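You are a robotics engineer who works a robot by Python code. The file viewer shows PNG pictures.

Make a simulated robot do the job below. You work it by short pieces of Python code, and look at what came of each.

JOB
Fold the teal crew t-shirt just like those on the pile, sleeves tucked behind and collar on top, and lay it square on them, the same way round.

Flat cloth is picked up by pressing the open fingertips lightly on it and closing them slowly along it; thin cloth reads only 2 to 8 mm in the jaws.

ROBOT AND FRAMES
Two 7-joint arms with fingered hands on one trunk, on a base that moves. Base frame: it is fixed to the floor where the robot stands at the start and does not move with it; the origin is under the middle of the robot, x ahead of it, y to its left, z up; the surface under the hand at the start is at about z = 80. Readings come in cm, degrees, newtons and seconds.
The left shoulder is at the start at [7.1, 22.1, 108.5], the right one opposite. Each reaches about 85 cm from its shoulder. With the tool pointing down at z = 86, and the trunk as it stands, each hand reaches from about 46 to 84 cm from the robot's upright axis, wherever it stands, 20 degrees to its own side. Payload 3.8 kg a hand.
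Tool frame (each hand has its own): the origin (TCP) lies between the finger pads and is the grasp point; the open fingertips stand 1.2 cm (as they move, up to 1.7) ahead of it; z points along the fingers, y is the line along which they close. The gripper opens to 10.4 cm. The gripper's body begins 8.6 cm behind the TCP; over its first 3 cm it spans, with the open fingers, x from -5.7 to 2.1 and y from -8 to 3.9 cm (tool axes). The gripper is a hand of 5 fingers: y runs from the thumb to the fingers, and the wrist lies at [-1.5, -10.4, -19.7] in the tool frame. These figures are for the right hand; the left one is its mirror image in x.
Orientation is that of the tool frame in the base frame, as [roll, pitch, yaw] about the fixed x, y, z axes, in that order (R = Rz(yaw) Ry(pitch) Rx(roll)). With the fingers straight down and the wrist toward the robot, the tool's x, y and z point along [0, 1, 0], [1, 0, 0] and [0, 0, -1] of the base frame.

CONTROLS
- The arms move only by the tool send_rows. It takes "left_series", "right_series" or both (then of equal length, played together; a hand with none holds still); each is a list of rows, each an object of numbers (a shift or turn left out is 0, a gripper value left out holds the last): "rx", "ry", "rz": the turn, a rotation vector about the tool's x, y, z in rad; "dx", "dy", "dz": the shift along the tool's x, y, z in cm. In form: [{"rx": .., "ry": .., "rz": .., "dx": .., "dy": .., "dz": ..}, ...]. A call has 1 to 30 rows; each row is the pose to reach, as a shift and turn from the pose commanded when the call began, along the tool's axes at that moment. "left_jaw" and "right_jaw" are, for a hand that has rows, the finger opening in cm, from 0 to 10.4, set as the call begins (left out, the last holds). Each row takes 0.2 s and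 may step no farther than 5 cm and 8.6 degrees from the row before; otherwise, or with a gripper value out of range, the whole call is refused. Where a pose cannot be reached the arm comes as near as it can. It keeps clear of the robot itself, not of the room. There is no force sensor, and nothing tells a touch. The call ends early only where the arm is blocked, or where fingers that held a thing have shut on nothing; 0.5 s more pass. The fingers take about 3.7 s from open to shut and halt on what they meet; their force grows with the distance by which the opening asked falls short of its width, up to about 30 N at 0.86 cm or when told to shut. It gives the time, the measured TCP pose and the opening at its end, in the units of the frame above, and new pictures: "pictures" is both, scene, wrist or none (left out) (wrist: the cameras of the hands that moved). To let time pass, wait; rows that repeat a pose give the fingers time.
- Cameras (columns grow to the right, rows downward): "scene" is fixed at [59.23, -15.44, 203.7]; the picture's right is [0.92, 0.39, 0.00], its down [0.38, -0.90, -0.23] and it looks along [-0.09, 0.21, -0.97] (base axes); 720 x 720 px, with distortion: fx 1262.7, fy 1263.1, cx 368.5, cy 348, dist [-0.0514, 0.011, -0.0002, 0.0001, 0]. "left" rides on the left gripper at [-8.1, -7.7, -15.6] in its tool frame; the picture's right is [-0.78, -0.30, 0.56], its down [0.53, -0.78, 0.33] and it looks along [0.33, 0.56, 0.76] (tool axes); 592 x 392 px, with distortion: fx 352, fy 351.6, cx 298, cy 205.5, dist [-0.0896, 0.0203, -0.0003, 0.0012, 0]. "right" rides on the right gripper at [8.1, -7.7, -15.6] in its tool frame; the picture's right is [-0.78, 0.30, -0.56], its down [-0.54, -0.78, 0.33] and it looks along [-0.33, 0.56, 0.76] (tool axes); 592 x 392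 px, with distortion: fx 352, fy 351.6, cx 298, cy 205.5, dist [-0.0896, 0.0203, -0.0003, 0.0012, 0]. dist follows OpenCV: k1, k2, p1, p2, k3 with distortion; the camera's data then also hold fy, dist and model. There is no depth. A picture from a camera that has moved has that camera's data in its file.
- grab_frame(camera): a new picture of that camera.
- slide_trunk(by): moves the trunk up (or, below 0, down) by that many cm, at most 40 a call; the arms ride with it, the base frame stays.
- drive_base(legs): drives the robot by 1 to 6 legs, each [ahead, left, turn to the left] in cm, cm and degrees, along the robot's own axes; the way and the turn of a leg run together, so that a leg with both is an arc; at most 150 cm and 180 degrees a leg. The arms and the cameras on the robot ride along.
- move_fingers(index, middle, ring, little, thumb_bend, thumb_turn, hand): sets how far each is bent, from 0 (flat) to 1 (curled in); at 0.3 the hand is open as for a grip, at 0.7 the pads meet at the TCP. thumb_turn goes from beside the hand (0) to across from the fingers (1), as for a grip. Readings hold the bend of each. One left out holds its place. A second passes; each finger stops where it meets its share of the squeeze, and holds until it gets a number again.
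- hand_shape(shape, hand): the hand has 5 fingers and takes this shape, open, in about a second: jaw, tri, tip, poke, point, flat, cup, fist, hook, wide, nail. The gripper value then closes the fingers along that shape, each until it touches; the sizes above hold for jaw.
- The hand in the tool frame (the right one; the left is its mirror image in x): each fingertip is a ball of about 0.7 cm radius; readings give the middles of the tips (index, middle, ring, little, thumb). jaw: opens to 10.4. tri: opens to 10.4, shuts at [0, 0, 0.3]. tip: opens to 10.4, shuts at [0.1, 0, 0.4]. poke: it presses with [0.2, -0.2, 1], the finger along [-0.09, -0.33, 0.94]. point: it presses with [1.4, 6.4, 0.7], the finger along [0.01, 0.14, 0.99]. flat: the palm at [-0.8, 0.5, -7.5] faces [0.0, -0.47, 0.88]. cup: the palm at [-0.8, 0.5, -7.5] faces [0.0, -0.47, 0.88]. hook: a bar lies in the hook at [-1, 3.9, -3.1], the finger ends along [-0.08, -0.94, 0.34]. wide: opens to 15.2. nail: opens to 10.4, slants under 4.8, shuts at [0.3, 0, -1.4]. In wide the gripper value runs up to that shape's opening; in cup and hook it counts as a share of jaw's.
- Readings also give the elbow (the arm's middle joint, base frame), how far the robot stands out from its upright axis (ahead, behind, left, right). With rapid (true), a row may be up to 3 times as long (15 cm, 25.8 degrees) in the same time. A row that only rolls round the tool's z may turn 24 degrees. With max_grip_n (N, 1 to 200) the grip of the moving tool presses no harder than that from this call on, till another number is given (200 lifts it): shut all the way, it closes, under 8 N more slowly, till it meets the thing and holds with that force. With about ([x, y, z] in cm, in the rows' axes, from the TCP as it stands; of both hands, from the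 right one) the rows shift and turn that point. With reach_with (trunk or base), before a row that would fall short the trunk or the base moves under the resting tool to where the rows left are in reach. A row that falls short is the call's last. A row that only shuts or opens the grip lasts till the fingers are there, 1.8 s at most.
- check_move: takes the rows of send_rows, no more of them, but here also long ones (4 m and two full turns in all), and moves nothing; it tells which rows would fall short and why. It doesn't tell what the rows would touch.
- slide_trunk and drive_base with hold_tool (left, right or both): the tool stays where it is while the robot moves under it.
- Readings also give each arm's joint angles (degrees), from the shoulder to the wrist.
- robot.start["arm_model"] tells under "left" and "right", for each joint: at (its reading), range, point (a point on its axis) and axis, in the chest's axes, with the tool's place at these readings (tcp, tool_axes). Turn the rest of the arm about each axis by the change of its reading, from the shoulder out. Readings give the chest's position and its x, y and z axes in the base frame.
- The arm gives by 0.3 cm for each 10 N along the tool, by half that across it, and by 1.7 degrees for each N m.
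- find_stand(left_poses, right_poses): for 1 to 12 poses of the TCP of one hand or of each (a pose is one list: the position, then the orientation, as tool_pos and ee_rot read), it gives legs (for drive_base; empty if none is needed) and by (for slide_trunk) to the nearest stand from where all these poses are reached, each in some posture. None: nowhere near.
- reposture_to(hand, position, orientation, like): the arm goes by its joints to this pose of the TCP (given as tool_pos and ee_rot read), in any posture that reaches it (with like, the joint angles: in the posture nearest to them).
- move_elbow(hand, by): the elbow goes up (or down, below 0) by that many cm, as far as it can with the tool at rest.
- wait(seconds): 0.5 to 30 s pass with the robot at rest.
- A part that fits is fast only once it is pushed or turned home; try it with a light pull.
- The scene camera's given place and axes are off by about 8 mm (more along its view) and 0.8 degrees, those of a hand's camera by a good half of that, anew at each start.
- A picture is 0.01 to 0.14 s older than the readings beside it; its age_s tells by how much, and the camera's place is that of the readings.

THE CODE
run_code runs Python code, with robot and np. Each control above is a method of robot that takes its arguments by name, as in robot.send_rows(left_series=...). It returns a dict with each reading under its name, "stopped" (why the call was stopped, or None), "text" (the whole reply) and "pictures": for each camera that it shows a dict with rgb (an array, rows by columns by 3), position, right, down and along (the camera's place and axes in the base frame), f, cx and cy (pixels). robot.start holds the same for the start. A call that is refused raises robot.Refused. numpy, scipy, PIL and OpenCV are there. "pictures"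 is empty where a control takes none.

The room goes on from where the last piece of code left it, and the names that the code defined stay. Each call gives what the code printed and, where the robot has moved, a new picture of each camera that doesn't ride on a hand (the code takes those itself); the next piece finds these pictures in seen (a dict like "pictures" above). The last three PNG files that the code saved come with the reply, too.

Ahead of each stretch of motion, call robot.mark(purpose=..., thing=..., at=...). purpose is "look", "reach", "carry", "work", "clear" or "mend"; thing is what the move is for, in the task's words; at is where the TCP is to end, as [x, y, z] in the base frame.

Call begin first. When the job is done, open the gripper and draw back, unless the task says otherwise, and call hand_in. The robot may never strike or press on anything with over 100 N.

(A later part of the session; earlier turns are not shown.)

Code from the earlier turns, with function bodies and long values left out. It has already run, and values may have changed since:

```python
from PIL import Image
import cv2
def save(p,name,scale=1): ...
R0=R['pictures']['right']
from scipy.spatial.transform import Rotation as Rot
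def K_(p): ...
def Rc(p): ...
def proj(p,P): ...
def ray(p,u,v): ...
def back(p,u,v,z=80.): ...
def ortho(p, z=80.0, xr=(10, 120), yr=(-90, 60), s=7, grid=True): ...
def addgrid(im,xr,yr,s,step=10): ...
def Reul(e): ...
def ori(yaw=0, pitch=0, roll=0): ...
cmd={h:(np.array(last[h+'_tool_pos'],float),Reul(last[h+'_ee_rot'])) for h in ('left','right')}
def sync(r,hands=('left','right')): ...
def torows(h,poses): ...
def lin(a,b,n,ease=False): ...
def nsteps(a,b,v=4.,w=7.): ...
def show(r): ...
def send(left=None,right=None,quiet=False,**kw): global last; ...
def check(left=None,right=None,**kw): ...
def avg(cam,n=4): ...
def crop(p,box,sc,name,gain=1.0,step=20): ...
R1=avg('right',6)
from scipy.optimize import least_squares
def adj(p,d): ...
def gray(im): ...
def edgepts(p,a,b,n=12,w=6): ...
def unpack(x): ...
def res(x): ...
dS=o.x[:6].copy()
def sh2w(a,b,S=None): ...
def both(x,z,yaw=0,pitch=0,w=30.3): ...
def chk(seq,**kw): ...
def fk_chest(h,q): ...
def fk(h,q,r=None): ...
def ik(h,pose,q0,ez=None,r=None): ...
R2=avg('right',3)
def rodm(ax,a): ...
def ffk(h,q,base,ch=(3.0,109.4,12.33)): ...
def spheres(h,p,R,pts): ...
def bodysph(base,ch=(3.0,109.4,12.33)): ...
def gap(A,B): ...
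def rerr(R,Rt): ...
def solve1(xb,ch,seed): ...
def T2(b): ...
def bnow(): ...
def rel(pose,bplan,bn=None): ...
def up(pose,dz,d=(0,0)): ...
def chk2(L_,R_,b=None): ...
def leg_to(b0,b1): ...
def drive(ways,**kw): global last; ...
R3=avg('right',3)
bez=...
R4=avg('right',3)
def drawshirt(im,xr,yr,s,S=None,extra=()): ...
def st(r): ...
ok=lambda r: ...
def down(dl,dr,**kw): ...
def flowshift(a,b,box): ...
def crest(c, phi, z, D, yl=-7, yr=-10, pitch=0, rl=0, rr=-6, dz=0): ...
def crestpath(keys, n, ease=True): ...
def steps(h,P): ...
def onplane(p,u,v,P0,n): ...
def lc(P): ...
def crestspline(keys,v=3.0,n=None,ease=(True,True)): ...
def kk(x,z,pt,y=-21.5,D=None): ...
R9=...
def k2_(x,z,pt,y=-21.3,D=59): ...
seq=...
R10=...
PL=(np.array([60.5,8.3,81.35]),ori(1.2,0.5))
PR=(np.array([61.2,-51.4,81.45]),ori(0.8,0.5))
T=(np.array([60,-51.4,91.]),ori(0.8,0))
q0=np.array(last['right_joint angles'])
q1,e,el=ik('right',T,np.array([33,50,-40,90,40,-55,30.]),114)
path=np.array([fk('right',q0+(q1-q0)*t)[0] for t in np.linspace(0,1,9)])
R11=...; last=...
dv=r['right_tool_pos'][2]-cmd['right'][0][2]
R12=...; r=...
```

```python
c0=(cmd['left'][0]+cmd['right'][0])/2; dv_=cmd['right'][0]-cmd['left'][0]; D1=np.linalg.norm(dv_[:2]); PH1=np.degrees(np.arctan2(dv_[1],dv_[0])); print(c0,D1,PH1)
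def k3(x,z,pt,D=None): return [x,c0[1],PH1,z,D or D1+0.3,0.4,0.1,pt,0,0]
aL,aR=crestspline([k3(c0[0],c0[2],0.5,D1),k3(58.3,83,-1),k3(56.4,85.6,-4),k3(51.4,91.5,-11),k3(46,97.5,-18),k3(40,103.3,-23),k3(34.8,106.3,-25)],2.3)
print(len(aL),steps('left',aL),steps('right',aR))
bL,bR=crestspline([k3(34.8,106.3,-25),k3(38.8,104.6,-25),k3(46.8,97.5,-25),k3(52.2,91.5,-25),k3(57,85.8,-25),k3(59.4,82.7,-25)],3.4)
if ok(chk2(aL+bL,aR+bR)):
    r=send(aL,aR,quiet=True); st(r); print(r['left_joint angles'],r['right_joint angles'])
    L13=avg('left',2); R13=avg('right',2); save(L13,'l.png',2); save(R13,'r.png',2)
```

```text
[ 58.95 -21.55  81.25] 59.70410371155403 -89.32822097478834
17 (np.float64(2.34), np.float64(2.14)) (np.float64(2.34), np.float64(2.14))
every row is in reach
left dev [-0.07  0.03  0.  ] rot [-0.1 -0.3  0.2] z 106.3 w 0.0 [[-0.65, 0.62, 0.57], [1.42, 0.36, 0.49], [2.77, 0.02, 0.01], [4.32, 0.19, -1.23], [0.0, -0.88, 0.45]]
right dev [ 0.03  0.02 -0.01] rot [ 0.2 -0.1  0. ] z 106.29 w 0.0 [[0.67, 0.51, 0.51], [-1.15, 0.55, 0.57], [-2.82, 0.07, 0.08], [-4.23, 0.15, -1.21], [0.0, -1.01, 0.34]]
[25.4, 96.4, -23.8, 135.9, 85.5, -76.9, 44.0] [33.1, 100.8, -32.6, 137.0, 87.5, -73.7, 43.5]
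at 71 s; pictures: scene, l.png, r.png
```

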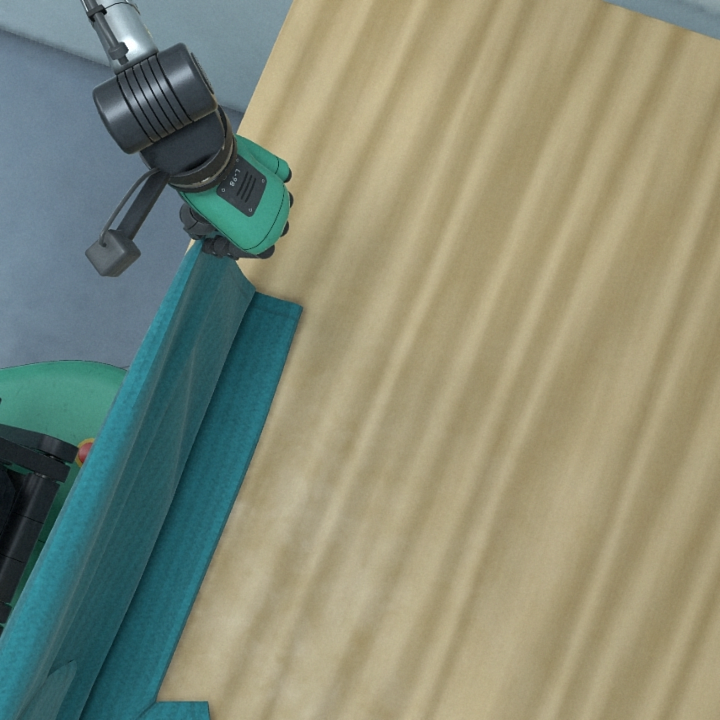

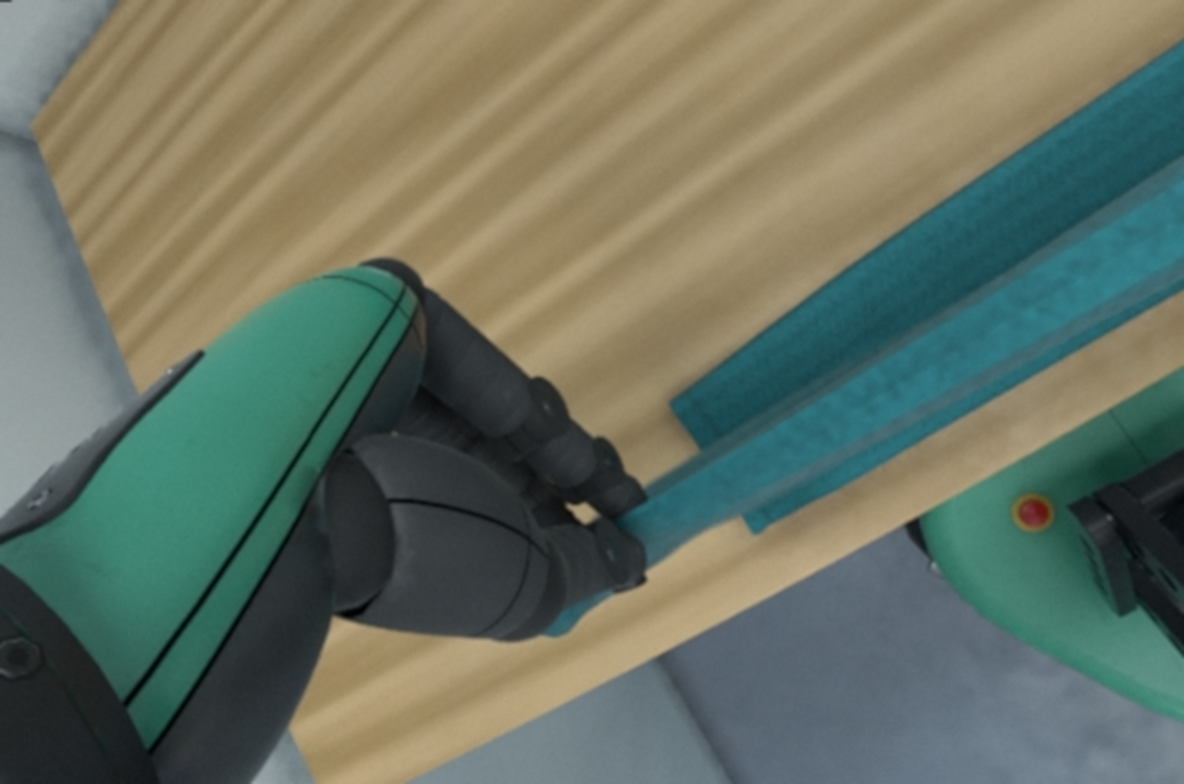

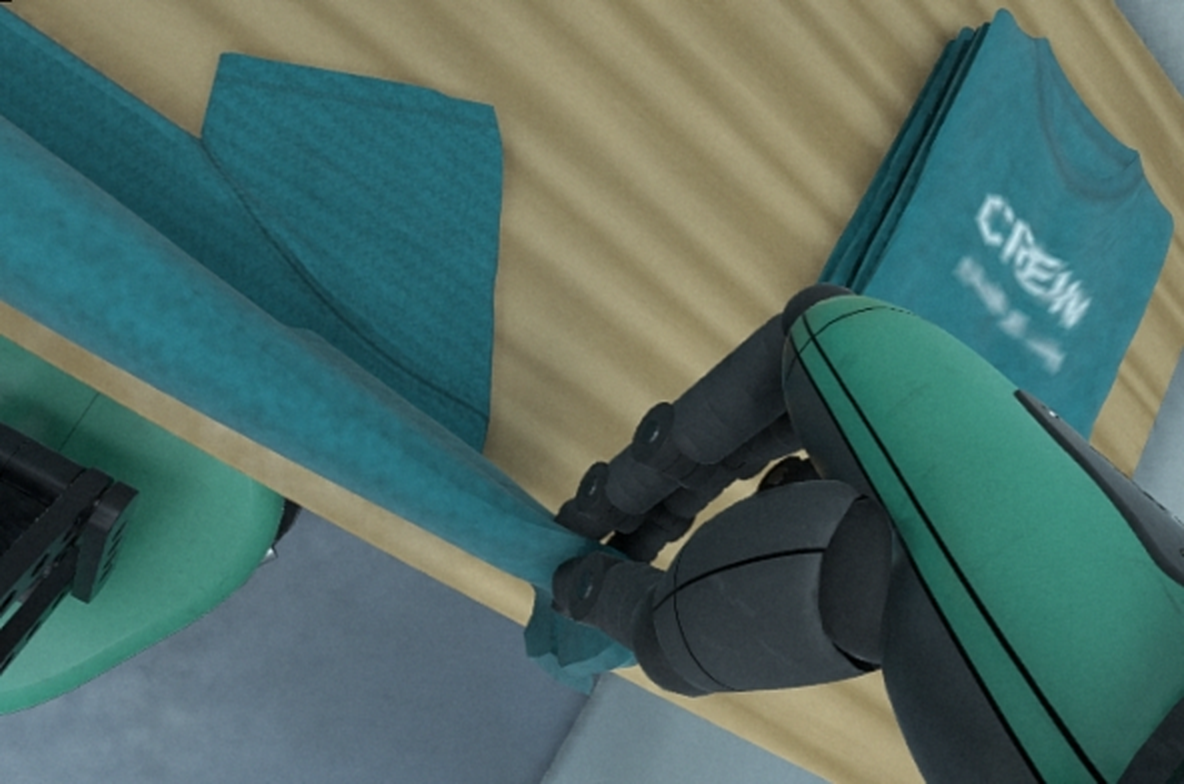

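```python
bL,bR=crestspline([k3(34.8,106.3,-25),k3(38.8,104.7,-25),k3(46.8,97.5,-25),k3(52.2,91.5,-25),k3(57,85.8,-25),k3(59.3,82.8,-25)],2.0)
print(len(bL),steps('left',bL),steps('right',bR))
if ok(chk2(bL,bR)):
    r=send(bL,bR,quiet=True); st(r); print(r['left_joint angles'],r['right_joint angles'])
    L14=avg('left',2); R14=avg('right',2); save(L14,'l.png',2); save(R14,'r.png',2)
```

```text
19 (np.float64(2.03), np.float64(0.0)) (np.float64(2.03), np.float64(0.0))
every row is in reach
left dev [-0.07  0.05  0.02] rot [ 0.1  0.2 -0. ] z 82.82 w 0.0 [[-0.65, 0.62, 0.57], [1.42, 0.36, 0.49], [2.77, 0.02, 0.01], [4.32, 0.19, -1.23], [0.0, -0.88, 0.45]]
right dev [-0.    0.01  0.02] rot [-0.1  0.1  0. ] z 82.82 w 0.0 [[0.67, 0.51, 0.51], [-1.15, 0.55, 0.57], [-2.82, 0.07, 0.08], [-4.23, 0.15, -1.21], [0.0, -1.01, 0.34]]
[47.5, 30.9, -44.9, 56.4, 47.0, -71.6, 12.9] [47.3, 35.7, -48.1, 59.0, 51.3, -70.0, 14.3]
at 75 s; pictures: scene, l.png, r.png
```

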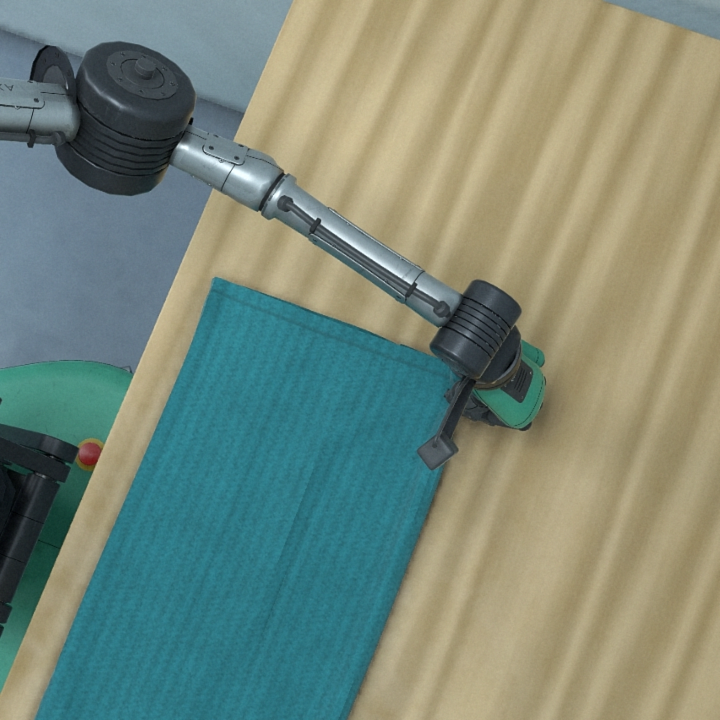

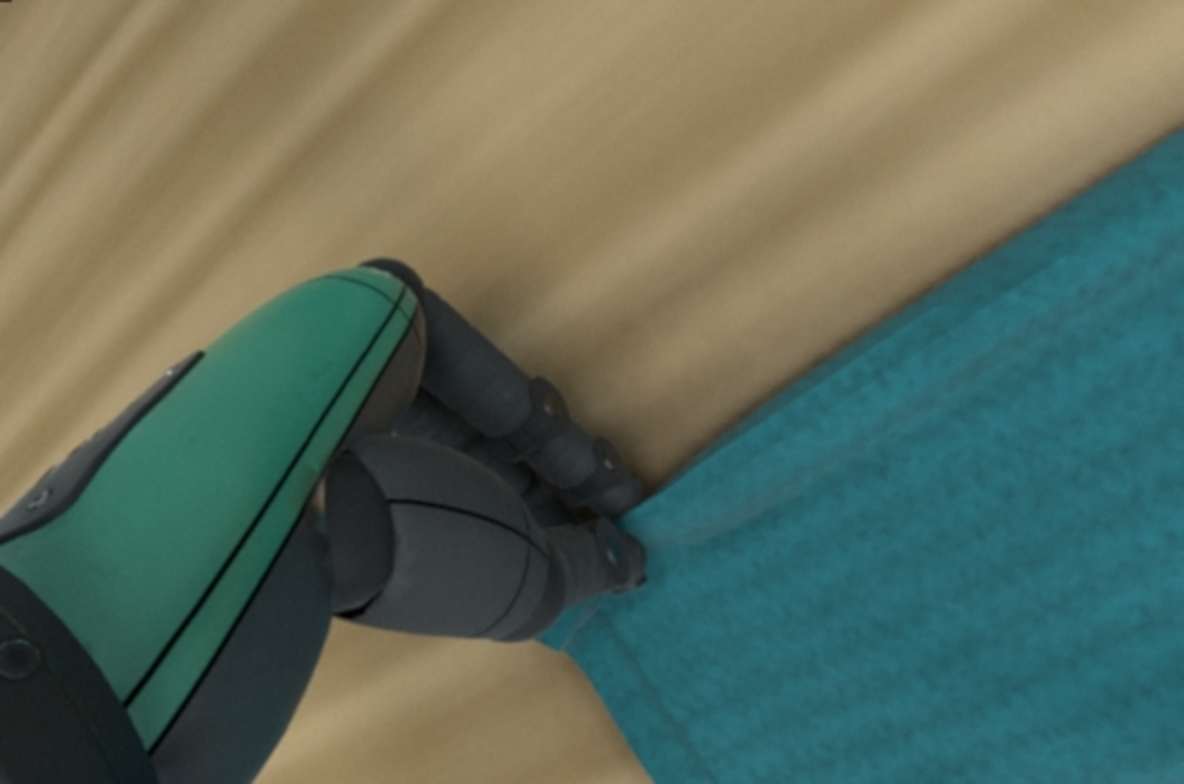

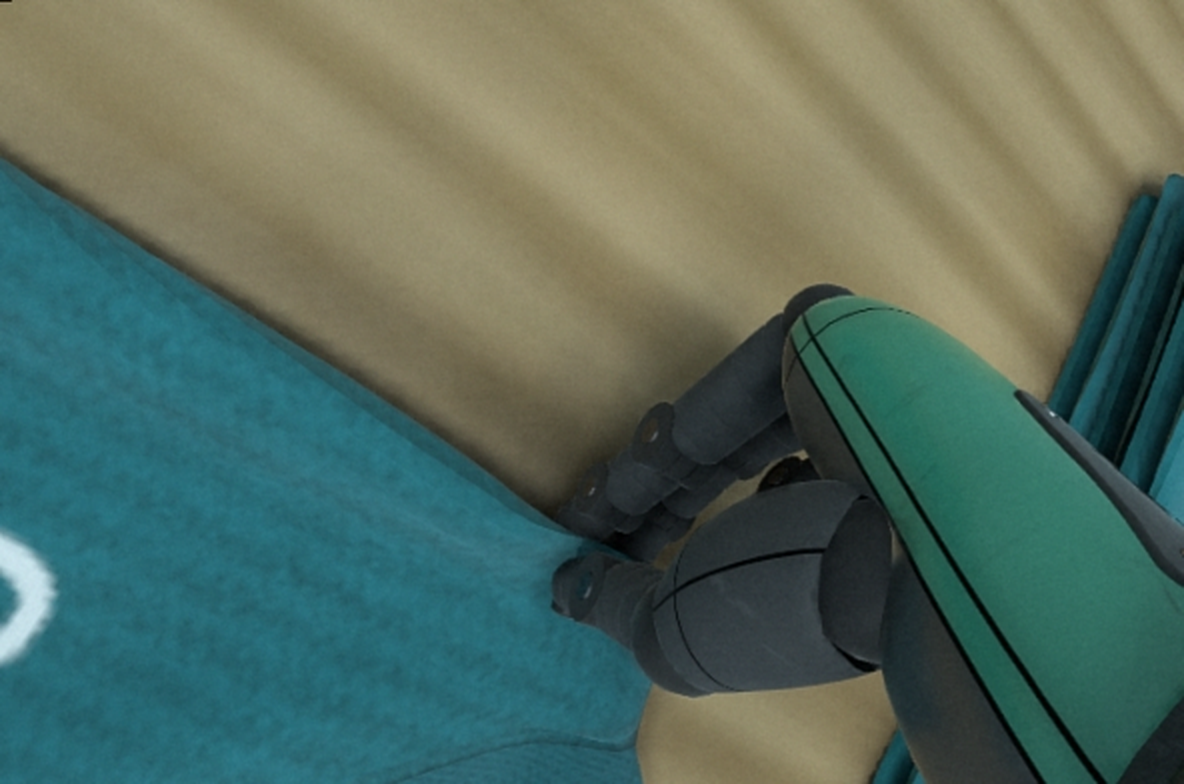

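```python
S14=adj(avg('scene',3),dS)
Image.fromarray(ortho(S14,81.3,(25,70),(-40,20),16)).save('a.png')
crop(R13,(400,0,592,240),5,'b.png',1.5)
def tri(obs):
    A=np.zeros((3,3));b=np.zeros(3)
    for p,u,v in obs:
        d=ray(p,u,v); M=np.eye(3)-np.outer(d,d); A+=M; b+=M@np.array(p['position'])
    P=np.linalg.solve(A,b); return P.round(2),[np.round(proj(p,P)-[u,v],1).tolist() for p,u,v in obs]
```

```text
at 75 s; pictures: a.png, b.png
```

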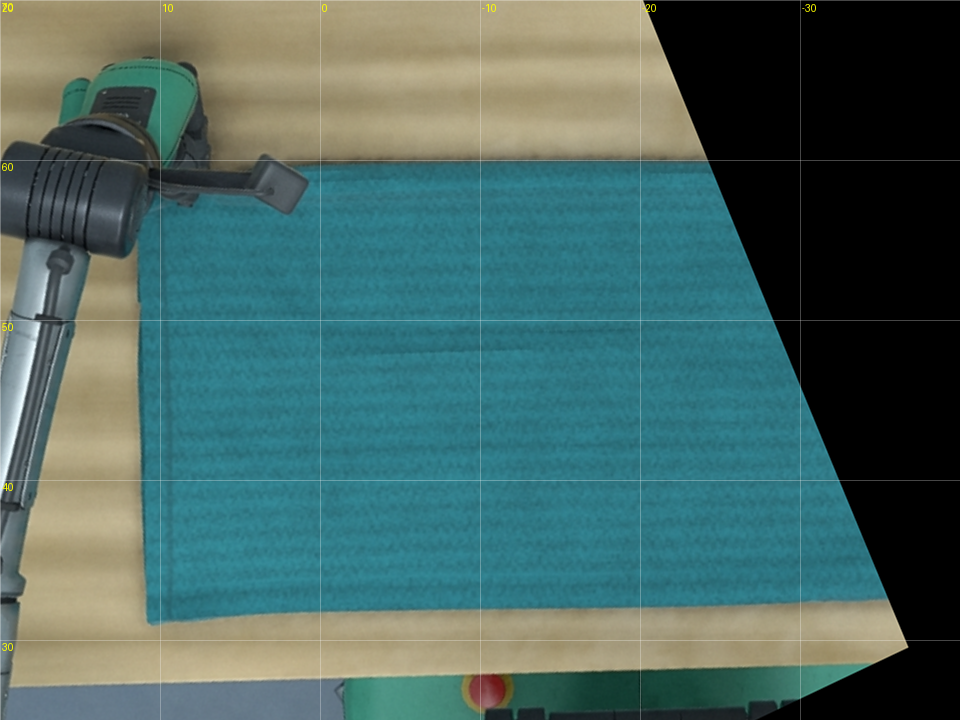

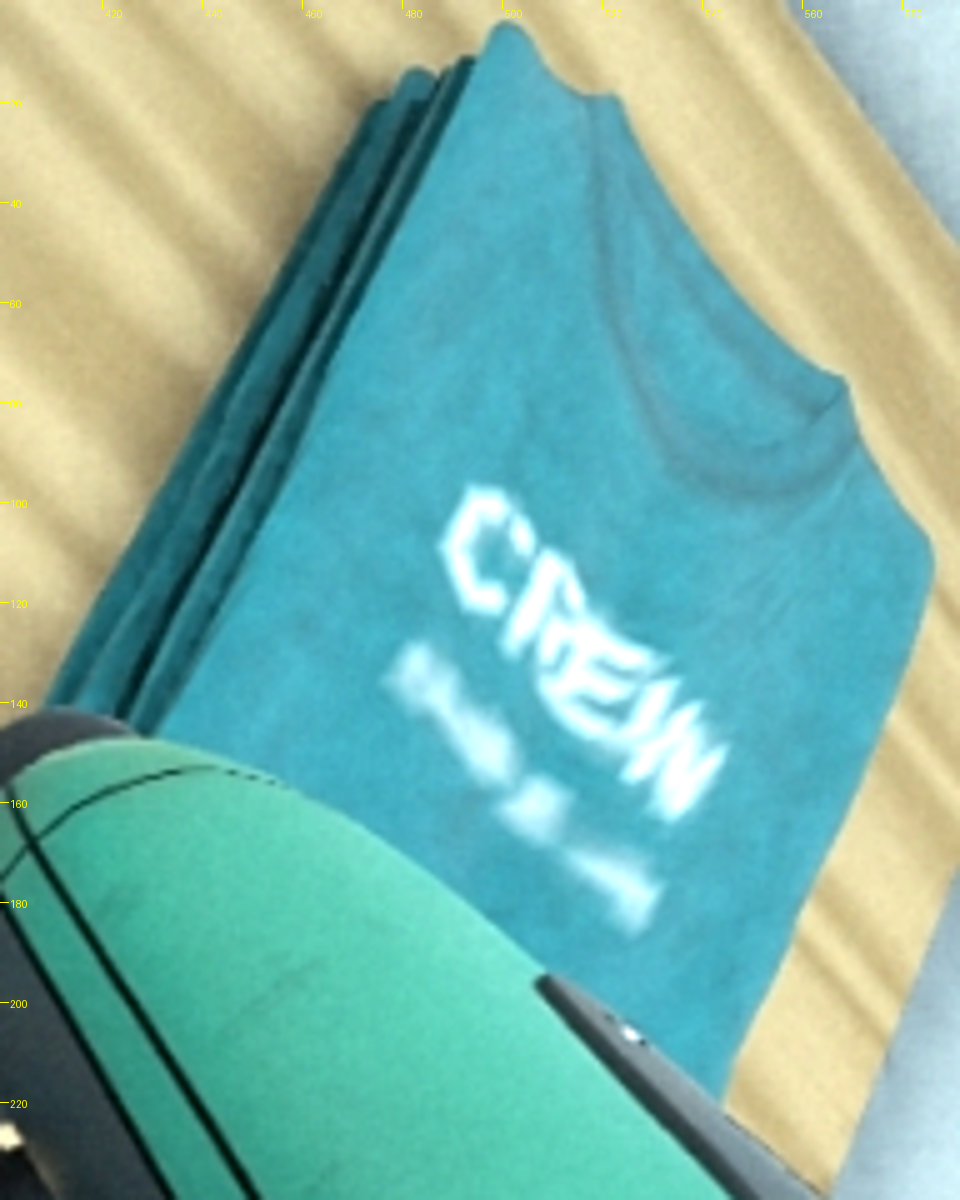

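```python
f1=lambda x,y:(115+x/5-.5,15+y/5-.5); f2=lambda x,y:(400+x/5-.5,y/5-.5)
for nm,a,b,extra in (('far-left top',(130,130),(505,22),[(R10,424,101),(R12,515,114.5),(R11,517.5,124)]),('collar L',(293,90),(615,96),[(R10,443,113)]),('collar R',(670,137),(845,378),[(R10,494,159.5)]),('far-right',(845,210),(932,548),[]),('C',(495,562),(488,548),[]),('blob',(722,703),(537,810),[]),('bottom far-left',(106,243),(378,100),[(R12,472,139),(R11,474,148)])):
    print(nm,tri([(R1,*f1(*a)),(R13,*f2(*b))]),tri([(R1,*f1(*a)),(R13,*f2(*b))]+extra))
```

```text
far-left top (array([ 84.06, -66.18,  88.6 ]), [[0.8, 0.5], [-0.2, -0.9]]) (array([ 86.31, -67.48,  86.34]), [[3.7, -0.0], [-3.0, 2.3], [-2.3, 1.0], [1.4, -3.8], [1.9, -3.7]])
collar L (array([ 87.76, -72.  ,  87.29]), [[0.4, 0.3], [-0.1, -0.4]]) (array([ 88.69, -72.53,  86.39]), [[0.8, 0.0], [-1.5, 0.4], [0.7, -0.8]])
collar R (array([ 88.03, -85.64,  87.7 ]), [[0.6, 0.4], [-0.2, -0.7]]) (array([ 88.76, -86.29,  87.  ]), [[0.9, 0.2], [-1.2, -0.1], [0.5, -0.7]])
far-right (array([ 85.05, -91.58,  88.75]), [[0.3, 0.2], [-0.1, -0.3]]) (array([ 85.05, -91.58,  88.75]), [[0.3, 0.2], [-0.1, -0.3]])
C (array([ 70.1 , -73.81,  88.74]), [[1.0, 0.5], [-0.3, -1.1]]) (array([ 70.1 , -73.81,  88.74]), [[1.0, 0.5], [-0.3, -1.1]])
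blob (array([ 65.73, -80.49,  87.99]), [[0.9, 0.4], [-0.4, -0.9]]) (array([ 65.73, -80.49,  87.99]), [[0.9, 0.4], [-0.4, -0.9]])
bottom far-left (array([ 83.86, -66.41,  83.92]), [[0.7, 0.4], [-0.2, -0.7]]) (array([ 86.3 , -67.74,  81.07]), [[2.8, 0.1], [-3.8, 2.3], [1.2, -3.1], [0.6, -2.6]])
at 75 s; pictures: none, as the robot has not moved
```

```python
robot.mark(purpose='clear',thing='the teal crew t-shirt (second fold)',at=[56,-49,99])
offs=[(0,0.1),(0.1,0.3),(0.3,0.6),(0.5,1.0),(0.8,1.6),(1.0,2.8),(1.0,4.6)]
aL=[up(cmd['left'],dz,(dx,0)) for dx,dz in offs]; aR=[up(cmd['right'],dz,(dx,0)) for dx,dz in offs]
TL=(np.array([52,8.3,100.]),ori(-15,-12)); TR=(np.array([50,-50,100.]),ori(0,-22))
aL+=bez(aL[-1],[59.5,8.3,96],TL,6,False); aR+=bez(aR[-1],[60,-51,96],TR,6,False)
print(steps('left',aL),steps('right',aR))
if ok(chk2(aL,aR)):
    r=send(aL,aR,quiet=True,left_jaw=6.5,right_jaw=6.5); st(r); print(r['left_joint angles'],r['right_joint angles'])
    L15=avg('left',3); R15=avg('right',3); S15=adj(avg('scene',3),dS); save(R15,'r.png',2)
    Image.fromarray(ortho(R15,81.5,(25,70),(-70,-15),16)).save('b.png')
    Image.fromarray(ortho(S15,81.3,(25,70),(-40,20),16)).save('a.png')
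```

```text
(np.float64(2.76), np.float64(3.44)) (np.float64(3.42), np.float64(0.52))
every row is in reach
left dev [ 0.    0.04 -0.05] rot [ 0.2  0.3 -0.2] z 99.95 w 6.45 [[-0.58, 4.02, 0.43], [1.12, 4.0, 0.41], [2.85, 4.0, -0.05], [4.25, 4.18, -1.25], [-0.01, -3.98, 0.32]]
right dev [ 0.07  0.02 -0.09] rot [ 0.  -0.1  0.2] z 99.91 w 6.45 [[0.62, 3.99, 0.48], [-1.13, 3.89, 0.48], [-2.83, 4.01, -0.01], [-4.3, 4.18, -1.24], [0.04, -4.06, 0.3]]
[37.2, 58.1, -32.7, 104.9, 60.7, -78.6, 13.4] [41.5, 60.8, -38.7, 107.4, 61.3, -88.4, 35.0]
at 80 s; pictures: scene, r.png, b.png, a.png
```

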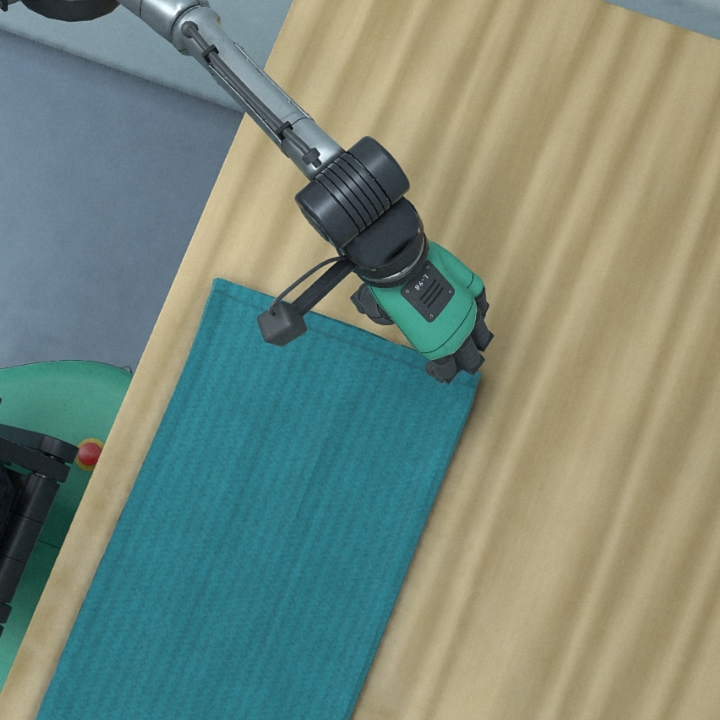

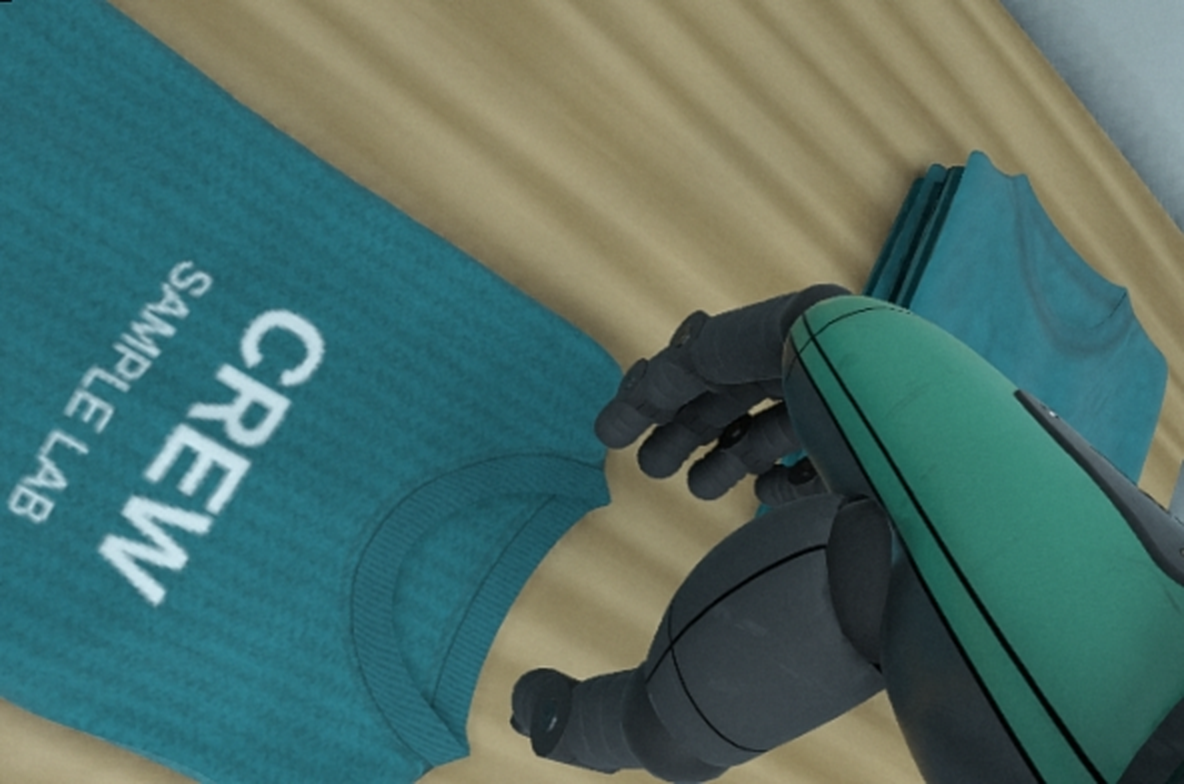

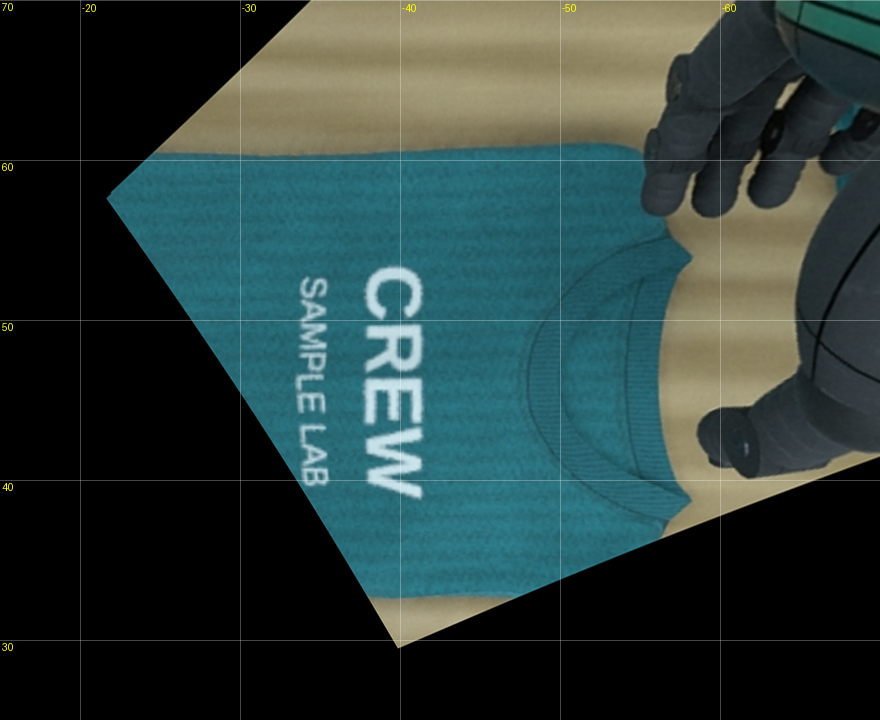

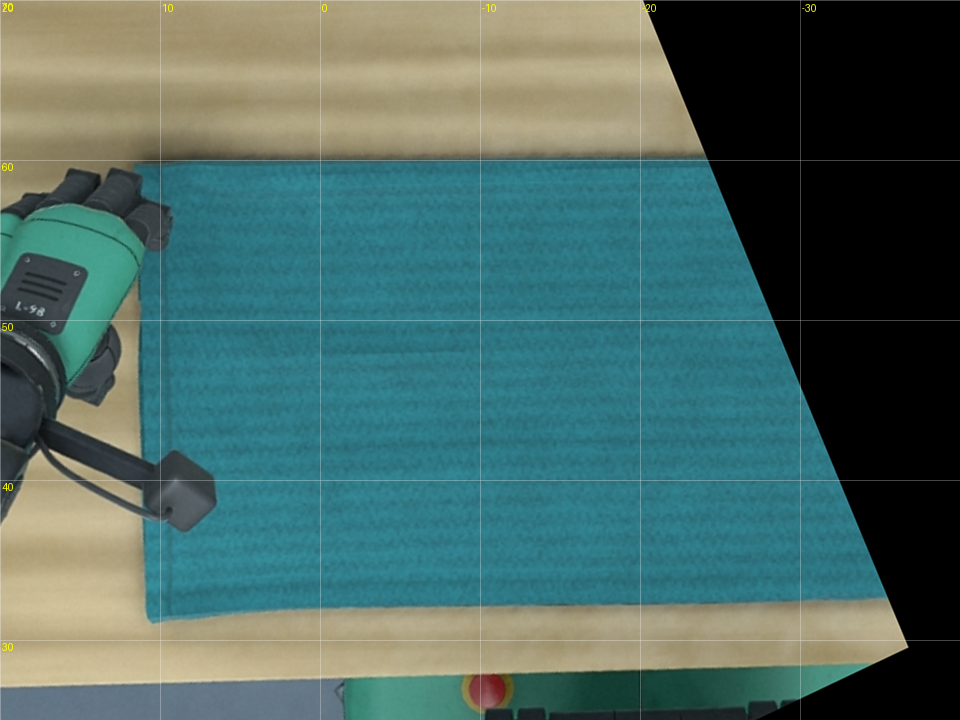

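```python
from scipy.ndimage import map_coordinates
VR=dict(R0=R0,R1=R1,R2=R2,R3=R3,R4=R4,R9=R9,R10=R10,R11=R11,R12=R12,R13=R13,R15=R15)
ZT=80.2
def tab_edges(T):
    x0,x1,y0,y1,a=T; c,s_=np.cos(np.radians(a)),np.sin(np.radians(a)); f=lambda x,y:np.array([c*x-s_*y,s_*x+c*y,ZT])
    return dict(front=(f(x0,y0),f(x0,y1)),far=(f(x1,y0),f(x1,y1)),right=(f(x0,y0),f(x1,y0)),left=(f(x0,y1),f(x1,y1)))
T0=[27.4,105.3,-113.5,53.5,1.5]
def find_edge(p,A,B,w=12):
    im=np.asarray(p['rgb'],np.float32); f=cv2.GaussianBlur((im[...,0]-im[...,2])/(im.sum(2)+1)*3,(0,0),0.6); g=(im[...,1]-im[...,0])/(im.sum(2)+1)*3; br=im.mean(2); out=[]
    for t in np.linspace(0.01,0.99,60):
        P=A+(B-A)*t; c=proj(p,P); c2=proj(p,P+(B-A)*.003)
        if not(8<c[0]<584 and 8<c[1]<384) or c2[0]<-1e3: continue
        tt=(c2-c)/np.linalg.norm(c2-c); nn=np.array([-tt[1],tt[0]]); ss=np.arange(-w,w+.01,.2)
        co=[c[1]+ss*nn[1],c[0]+ss*nn[0]]
        if co[0].min()<0 or co[0].max()>391 or co[1].min()<0 or co[1].max()>591: continue
        v=map_coordinates(f,co,order=1); gg=map_coordinates(g,co,order=1); bb=map_coordinates(br,co,order=1)
        a,b=v[:8].mean(),v[-8:].mean()
        if max(a,b)<0.2 or min(a,b)>-0.05 or gg.max()>0.3 or bb.min()<62: continue
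        cr=np.where(np.diff(np.sign(v-(a+b)/2))!=0)[0]
        if len(cr)==1: out.append(c+ss[cr[0]]*nn)
    return np.array(out)
EO=[]
for k,p in VR.items():
    for e,(A,B) in tab_edges(T0).items():
        pts=find_edge(p,A,B)
        if len(pts)>=2: EO.append((k,e,pts)); print(k,e,len(pts),np.round(np.mean([back(p,u,v,ZT)[:2] for u,v in pts],0),1))
ims=[]
for k in ('R9','R10','R12','R15'):
    box={'R9':(270,95,370,195),'R10':(400,85,540,225),'R12':(460,100,592,232),'R15':(450,60,592,202)}[k]
    crop(VR[k],box,5,k+'.png',1.6,10); ims.append(Image.open(k+'.png'))
M=Image.new('RGB',(1420,1420)); 
for i,im in enumerate(ims): M.paste(im,((i%2)*710,(i//2)*710))
M.save('a.png')
import os
for k in ('R9','R10','R12','R15'): os.remove(k+'.png')
```

```text
R0 far 16 [107.9 -38.7]
R1 right 34 [  84.5 -111.2]
R2 far 14 [106.4 -35.6]
R3 front 16 [27.3 12.3]
R3 far 6 [105.6  48.5]
R3 left 36 [80.9 56.4]
R4 far 12 [105.3  13.8]
R9 far 15 [106.5 -56.4]
R10 far 20 [109.9 -83.8]
R10 right 3 [ 108.8 -114. ]
R11 far 9 [107.6 -70.4]
R12 far 9 [108.  -70.6]
R13 front 9 [ 29.  -63.9]
R13 far 4 [109.6 -89.1]
R13 right 8 [  76.3 -112.9]
R15 far 10 [107.8 -82.8]
at 80 s; pictures: a.png
```

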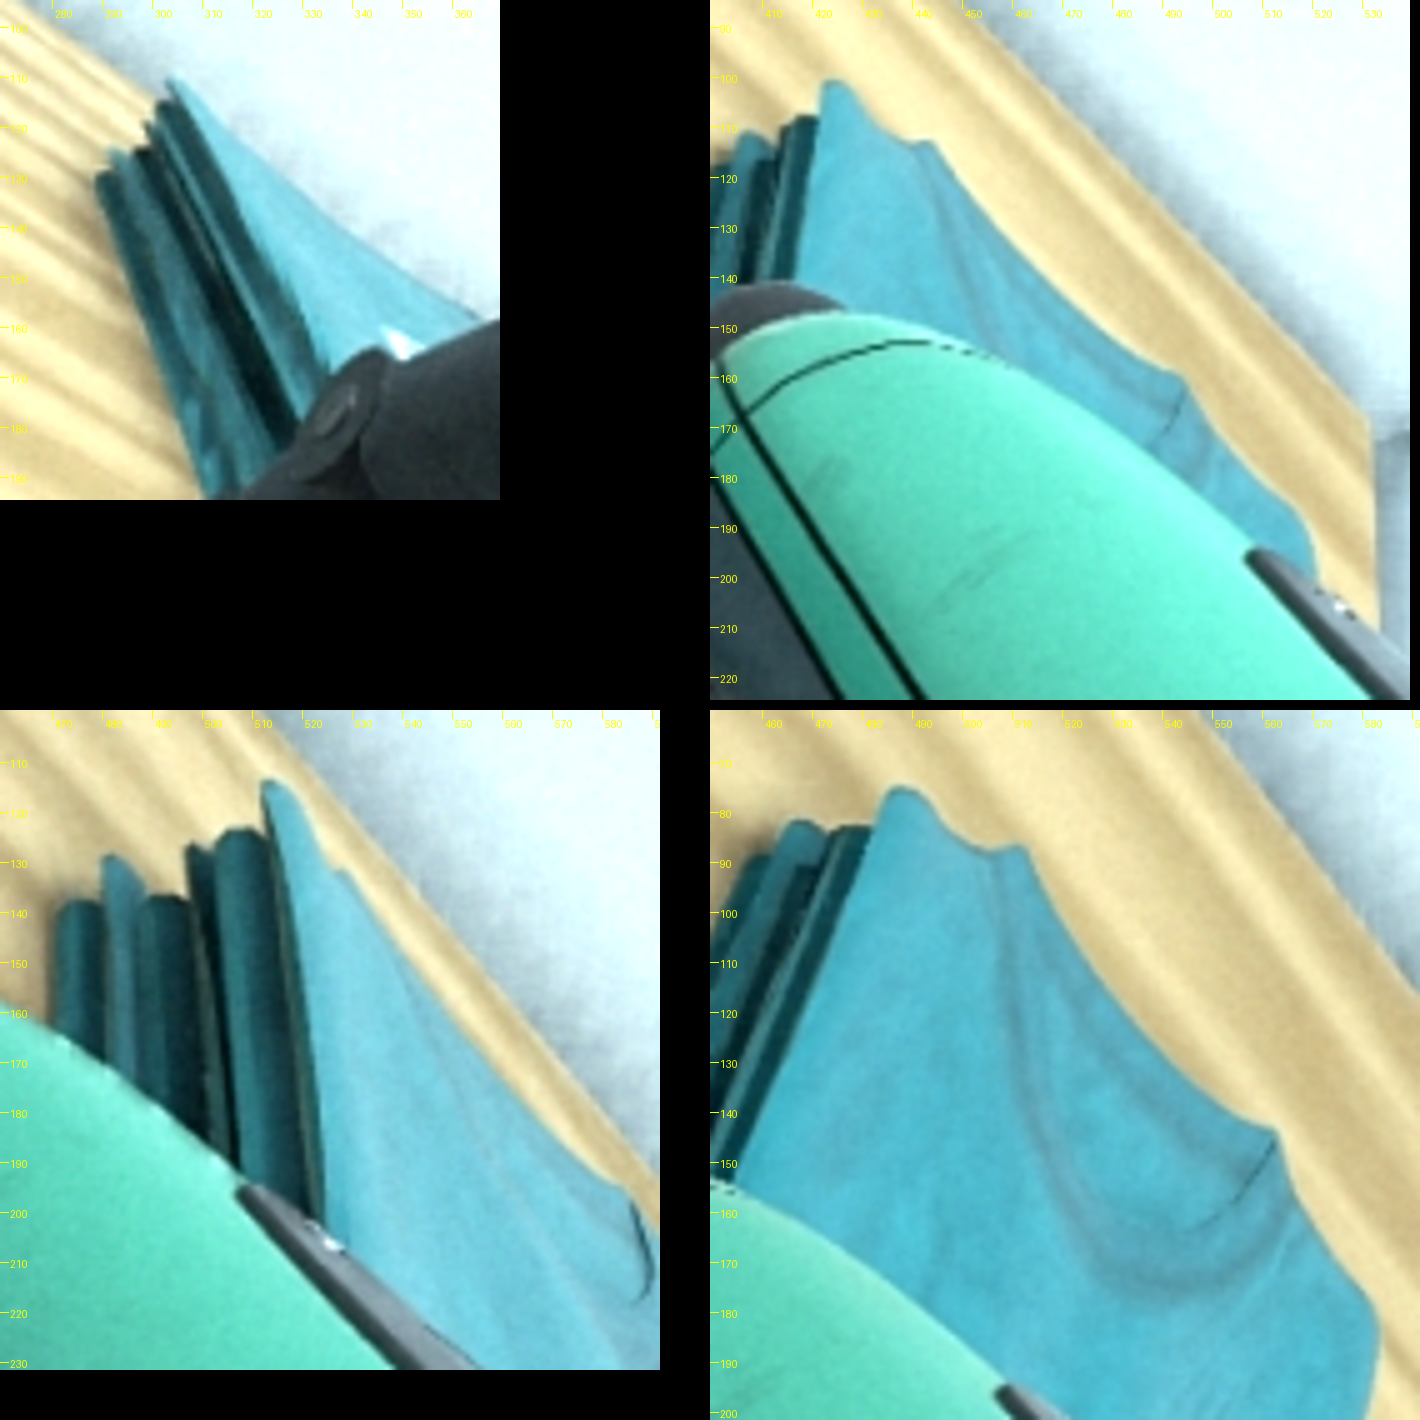

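```python
def adjc(p,m,v=np.zeros(6)):
    # m: mount error in the camera's own axes (cm, deg); v: view error in base axes
    q=dict(p); Rw=Rc(p).T; Rn=Rot.from_rotvec(np.radians(v[3:])).as_matrix()@Rw@Rot.from_rotvec(np.radians(m[3:])).as_matrix()
    q['position']=np.array(p['position'])+Rw@m[:3]+v[:3]; q['right'],q['down'],q['along']=Rn.T; return q
PO={'fl':dict(R1=(141.5,39.5),R13=(500.5,3.9),R15=(487,74.8),R10=(423.5,100.7),R12=(513.5,113.7),R9=(303.5,110.3)),
    'cl':dict(R1=(173.1,32.5),R13=(522,18.7),R15=(511.5,86.8),R10=(443,112.8),R12=(528,131.3)),
    'cr':dict(R1=(248.5,41.9),R13=(568,75.1),R15=(562.5,143.5),R10=(493.5,160),R12=(584.5,195.5)),
    'fr':dict(R1=(282,55),R13=(585.3,107.5),R15=(582,178.5),R10=(518,187)),
    'C':dict(R1=(213.5,126.9),R13=(497,109)),'blob':dict(R1=(258.9,155.1),R13=(506.9,161.5)),
    'neck':dict(R1=(233,82),R13=(548,98),R15=(534,173)),
    'bot':dict(R1=(136.5,62),R13=(475,19.5),R15=(459,88.5),R12=(474,137.7),R9=(290,129))}
vk=list(VR); pk=list(PO)
P0=np.array([[86,-67,86],[89,-72,86],[89,-86,86],[87,-94,86],[71,-75,86],[66,-81,86],[80,-80,86],[86,-67,81.]])
tips_obs=[]
def res2(x):
    m=x[:6]; T=x[6:11]; V=x[11:11+6*len(vk)].reshape(-1,6); P=x[11+6*len(vk):].reshape(-1,3)
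    C_={k:adjc(VR[k],m,V[i]) for i,k in enumerate(vk)}; r=list(m/[.3,.3,.3,.35,.35,.35])+list((V/[.2,.2,.2,.15,.15,.15]).ravel())
    ed=tab_edges(T)
    for k,e,pts in EO:
        A,B=ed[e]; p=C_[k]; n=np.cross(A-p['position'],B-p['position']); n/=np.linalg.norm(n)
        und=cv2.undistortPoints(pts.reshape(-1,1,2),K_(p),np.array(p['dist'])).reshape(-1,2); d=np.c_[und,np.ones(len(und))]@Rc(p); d/=np.linalg.norm(d,axis=1)[:,None]
        r+=list(d@n*352/0.6/np.sqrt(max(1,len(pts)/4)))
    for i,n in enumerate(pk):
        for k,uv in PO[n].items(): r+=list((proj(C_[k],P[i])-uv)/(0.6 if n in('cl','cr','C','blob') else 1.2))
    # front and left edge as the scene camera sees them
    a=np.radians(T[4]); r+=[(np.cos(a)*27.4+np.sin(a)*0-T[0])/.4,(-np.sin(a)*64+np.cos(a)*55.6-T[3])/.5,(T[4]-1.55)/.4]
    return np.array(r)
o2=least_squares(res2,np.r_[np.zeros(6),T0,np.zeros(6*len(vk)),P0.ravel()]); x=o2.x; cov=np.sqrt(np.diag(np.linalg.inv(o2.jac.T@o2.jac)))
mR=x[:6].copy(); TT=x[6:11].copy(); VV=dict(zip(vk,x[11:11+6*len(vk)].reshape(-1,6)))
print('cost',o2.cost,len(o2.fun)); print('mount',mR.round(2),'table',TT.round(2))
PP_=dict(zip(pk,x[11+6*len(vk):].reshape(-1,3)))
for n,sd in zip(pk,cov[11+6*len(vk):].reshape(-1,3)): print(n,PP_[n].round(2),sd.round(2))
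for k in vk: print(k,VV[k].round(2))
```

```text
cost 47.145241521303745 360
mount [ 0.28 -0.2   0.23 -0.13 -0.62 -0.18] table [  27.5   105.18 -112.26   54.13    1.25]
fl [ 86.67 -67.34  85.62] [0.37 0.36 0.19]
cl [ 90.28 -73.2   84.36] [0.34 0.37 0.16]
cr [ 90.79 -87.78  84.5 ] [0.36 0.45 0.18]
fr [ 87.81 -93.68  85.73] [0.69 0.79 0.49]
C [ 71.34 -74.88  86.47] [0.41 0.4  0.45]
blob [ 66.72 -81.77  85.78] [0.39 0.47 0.48]
neck [ 79.16 -80.61  87.55] [0.57 0.6  0.5 ]
bot [ 86.21 -67.43  80.93] [0.39 0.37 0.23]
R0 [-0.09 -0.   -0.15  0.02  0.14 -0.02]
R1 [-0.08 -0.18 -0.01 -0.1   0.1  -0.04]
R2 [ 0.04  0.    0.07 -0.04 -0.06  0.03]
R3 [ 0.03  0.01  0.08  0.05 -0.08  0.02]
R4 [ 0.05  0.    0.06 -0.07 -0.03  0.06]
R9 [ 0.06  0.07  0.17  0.07 -0.16  0.04]
R10 [-0.03 -0.02 -0.22  0.21  0.21 -0.02]
R11 [ 0.03  0.    0.1  -0.   -0.05  0.  ]
R12 [ 0.08  0.06  0.02  0.03 -0.04  0.04]
R13 [-0.07  0.09 -0.17  0.04  0.1  -0.02]
R15 [-0.05 -0.03  0.19 -0.08 -0.03  0.01]
at 80 s; pictures: none, as the robot has not moved
```

```python
R1a=adjc(R1,mR,VV['R1']); R13a=adjc(R13,mR,VV['R13']); R15a=adjc(R15,mR,VV['R15'])
xr=(48,96); yr=(-100,-62); s=16
br=lambda im:np.clip(im*1.35,0,255).astype(np.uint8)
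Image.fromarray(np.hstack([addgrid(br(ortho(p,85.6,xr,yr,s,False)),xr,yr,s,5) for p in (R1a,R13a)])).save('a.png')
for nm,(x_,y_),z_ in (('near-left top',(400,1140),85.3),('near edge mid',(750,1095),85.3),('near right',(1090,995),85),('bottom near-left',(325,1145),80.9),('left mid top',(265,620),85.6),('right mid',(985,590),85.3),('right near',(1050,765),85.3)):
    print(nm,back(R1a,*f1(x_,y_),z_).round(1))
Image.fromarray(addgrid(br(ortho(R15a,81.5,(25,70),(-70,-15),16,False)),(25,70),(-70,-15),16,5)).save('b.png')
```

```text
near-left top [ 54.8 -68.3  85.3]
near edge mid [ 54.2 -79.   85.3]
near right [ 55.3 -93.8  85. ]
bottom near-left [ 55.9 -67.7  80.9]
left mid top [ 70.  -67.9  85.6]
right mid [ 71.  -95.   85.3]
right near [ 63.9 -95.3  85.3]
at 80 s; pictures: a.png, b.png
```

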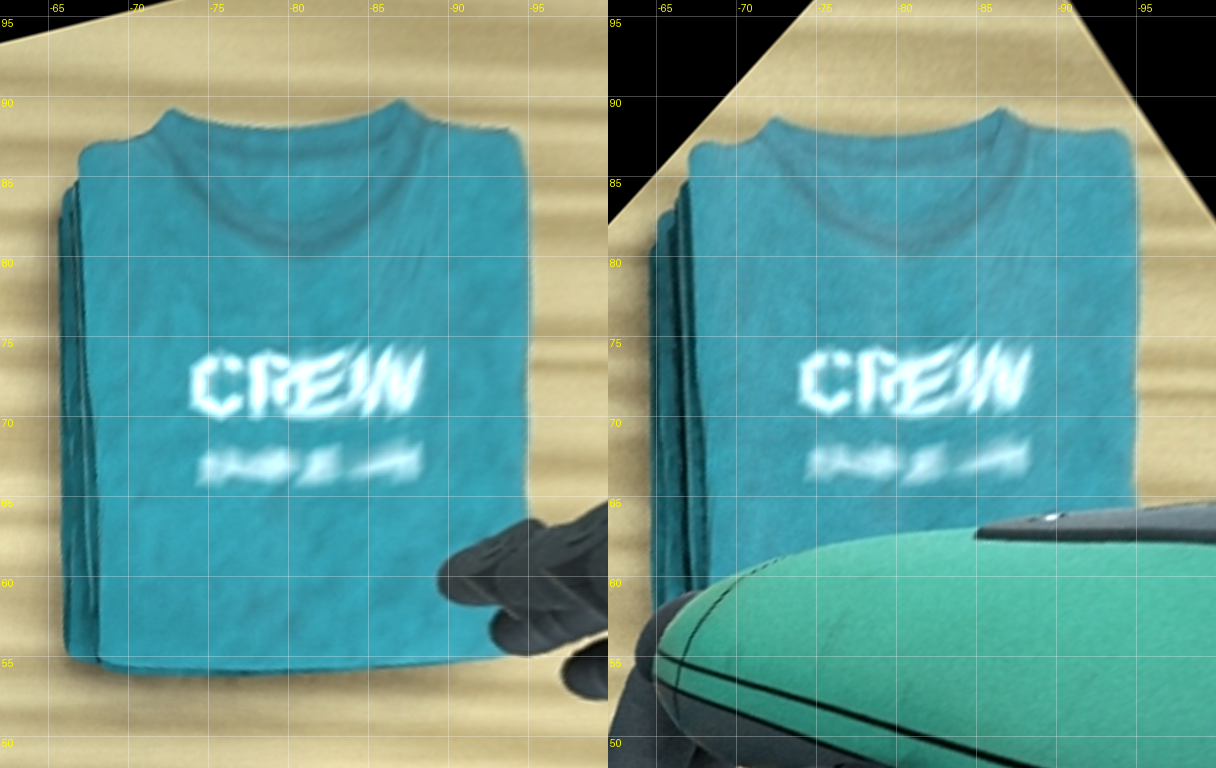

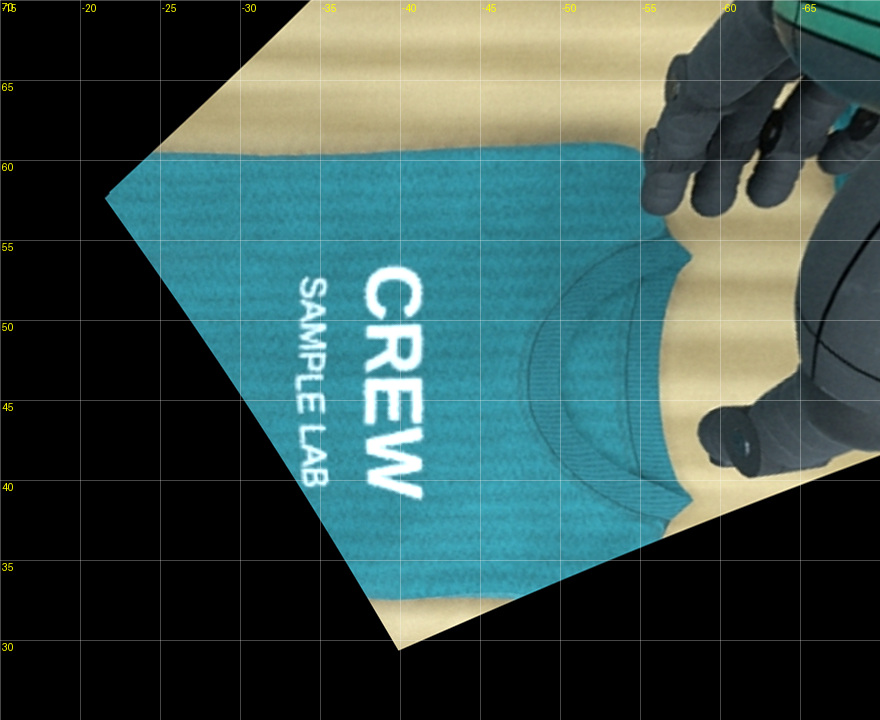

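```python
crop(S15,(0,400,140,540),6,'a.png',2.2,10); crop(L13,(490,200,592,330),6,'b.png',2.2,10); crop(R13,(0,200,110,330),6,'c.png',2.2,10)
print('button',tri([(S15,89.5,454),(L13,516.5,255.5)]))
def crest2(c,phi,z,D,pitch=0,roll=8,yaw=0,dz=0):
    # roll: tops of the hands lean apart; yaw: fingers toe in
    return crest(c,phi,z,D,-yaw,yaw,pitch,-roll,roll,dz)
a,b_=crest2((46.2,-21.7),-179,82,20)
print(a[0],b_[0],a[1].apply([0,0,-1]),b_[1].apply([0,0,-1]),a[1].apply([0,1,0]))
for hb in (None,(2,-14,-15),(0,-8,-30)):
    print('==',hb)
    seq=[crest2((46.2,-21.7),-179,z_,20) for z_ in (92,81.3)]+[crest2((46.2,-21.7-d),-179+dp,z_,20,pt) for d,z_,pt,dp in ((7,92,5,0),(16,102,15,0),(24,112,25,0),(30,120,35,5))]
    chk2([q[0] for q in seq],[q[1] for q in seq],hb)
```

```text
button (array([10.36, -7.75, 18.11]), [[0.3, 0.0], [0.2, 0.1]])
[ 56.19847695 -21.52547594  82.        ] [ 36.20152305 -21.87452406  82.        ] [0.1391519  0.00242891 0.99026807] [-0.1391519  -0.00242891  0.99026807] [ 1.74524064e-02 -9.99847695e-01 -1.88651178e-17]
== None
right hand would fall short: row 1, 2, 3, 4, 5, 6 (row 1: joint 6, 7 at its end (1 is at the shoulder); short by 5.2 cm and 15.0 degrees; another posture of the arm reaches the last pose; with reach_with the robot looks for a place from which the rows are in reach)
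== (2, -14, -15)
every row is in reach
== (0, -8, -30)
every row is in reach
at 80 s; pictures: scene, a.png, b.png, c.png
```

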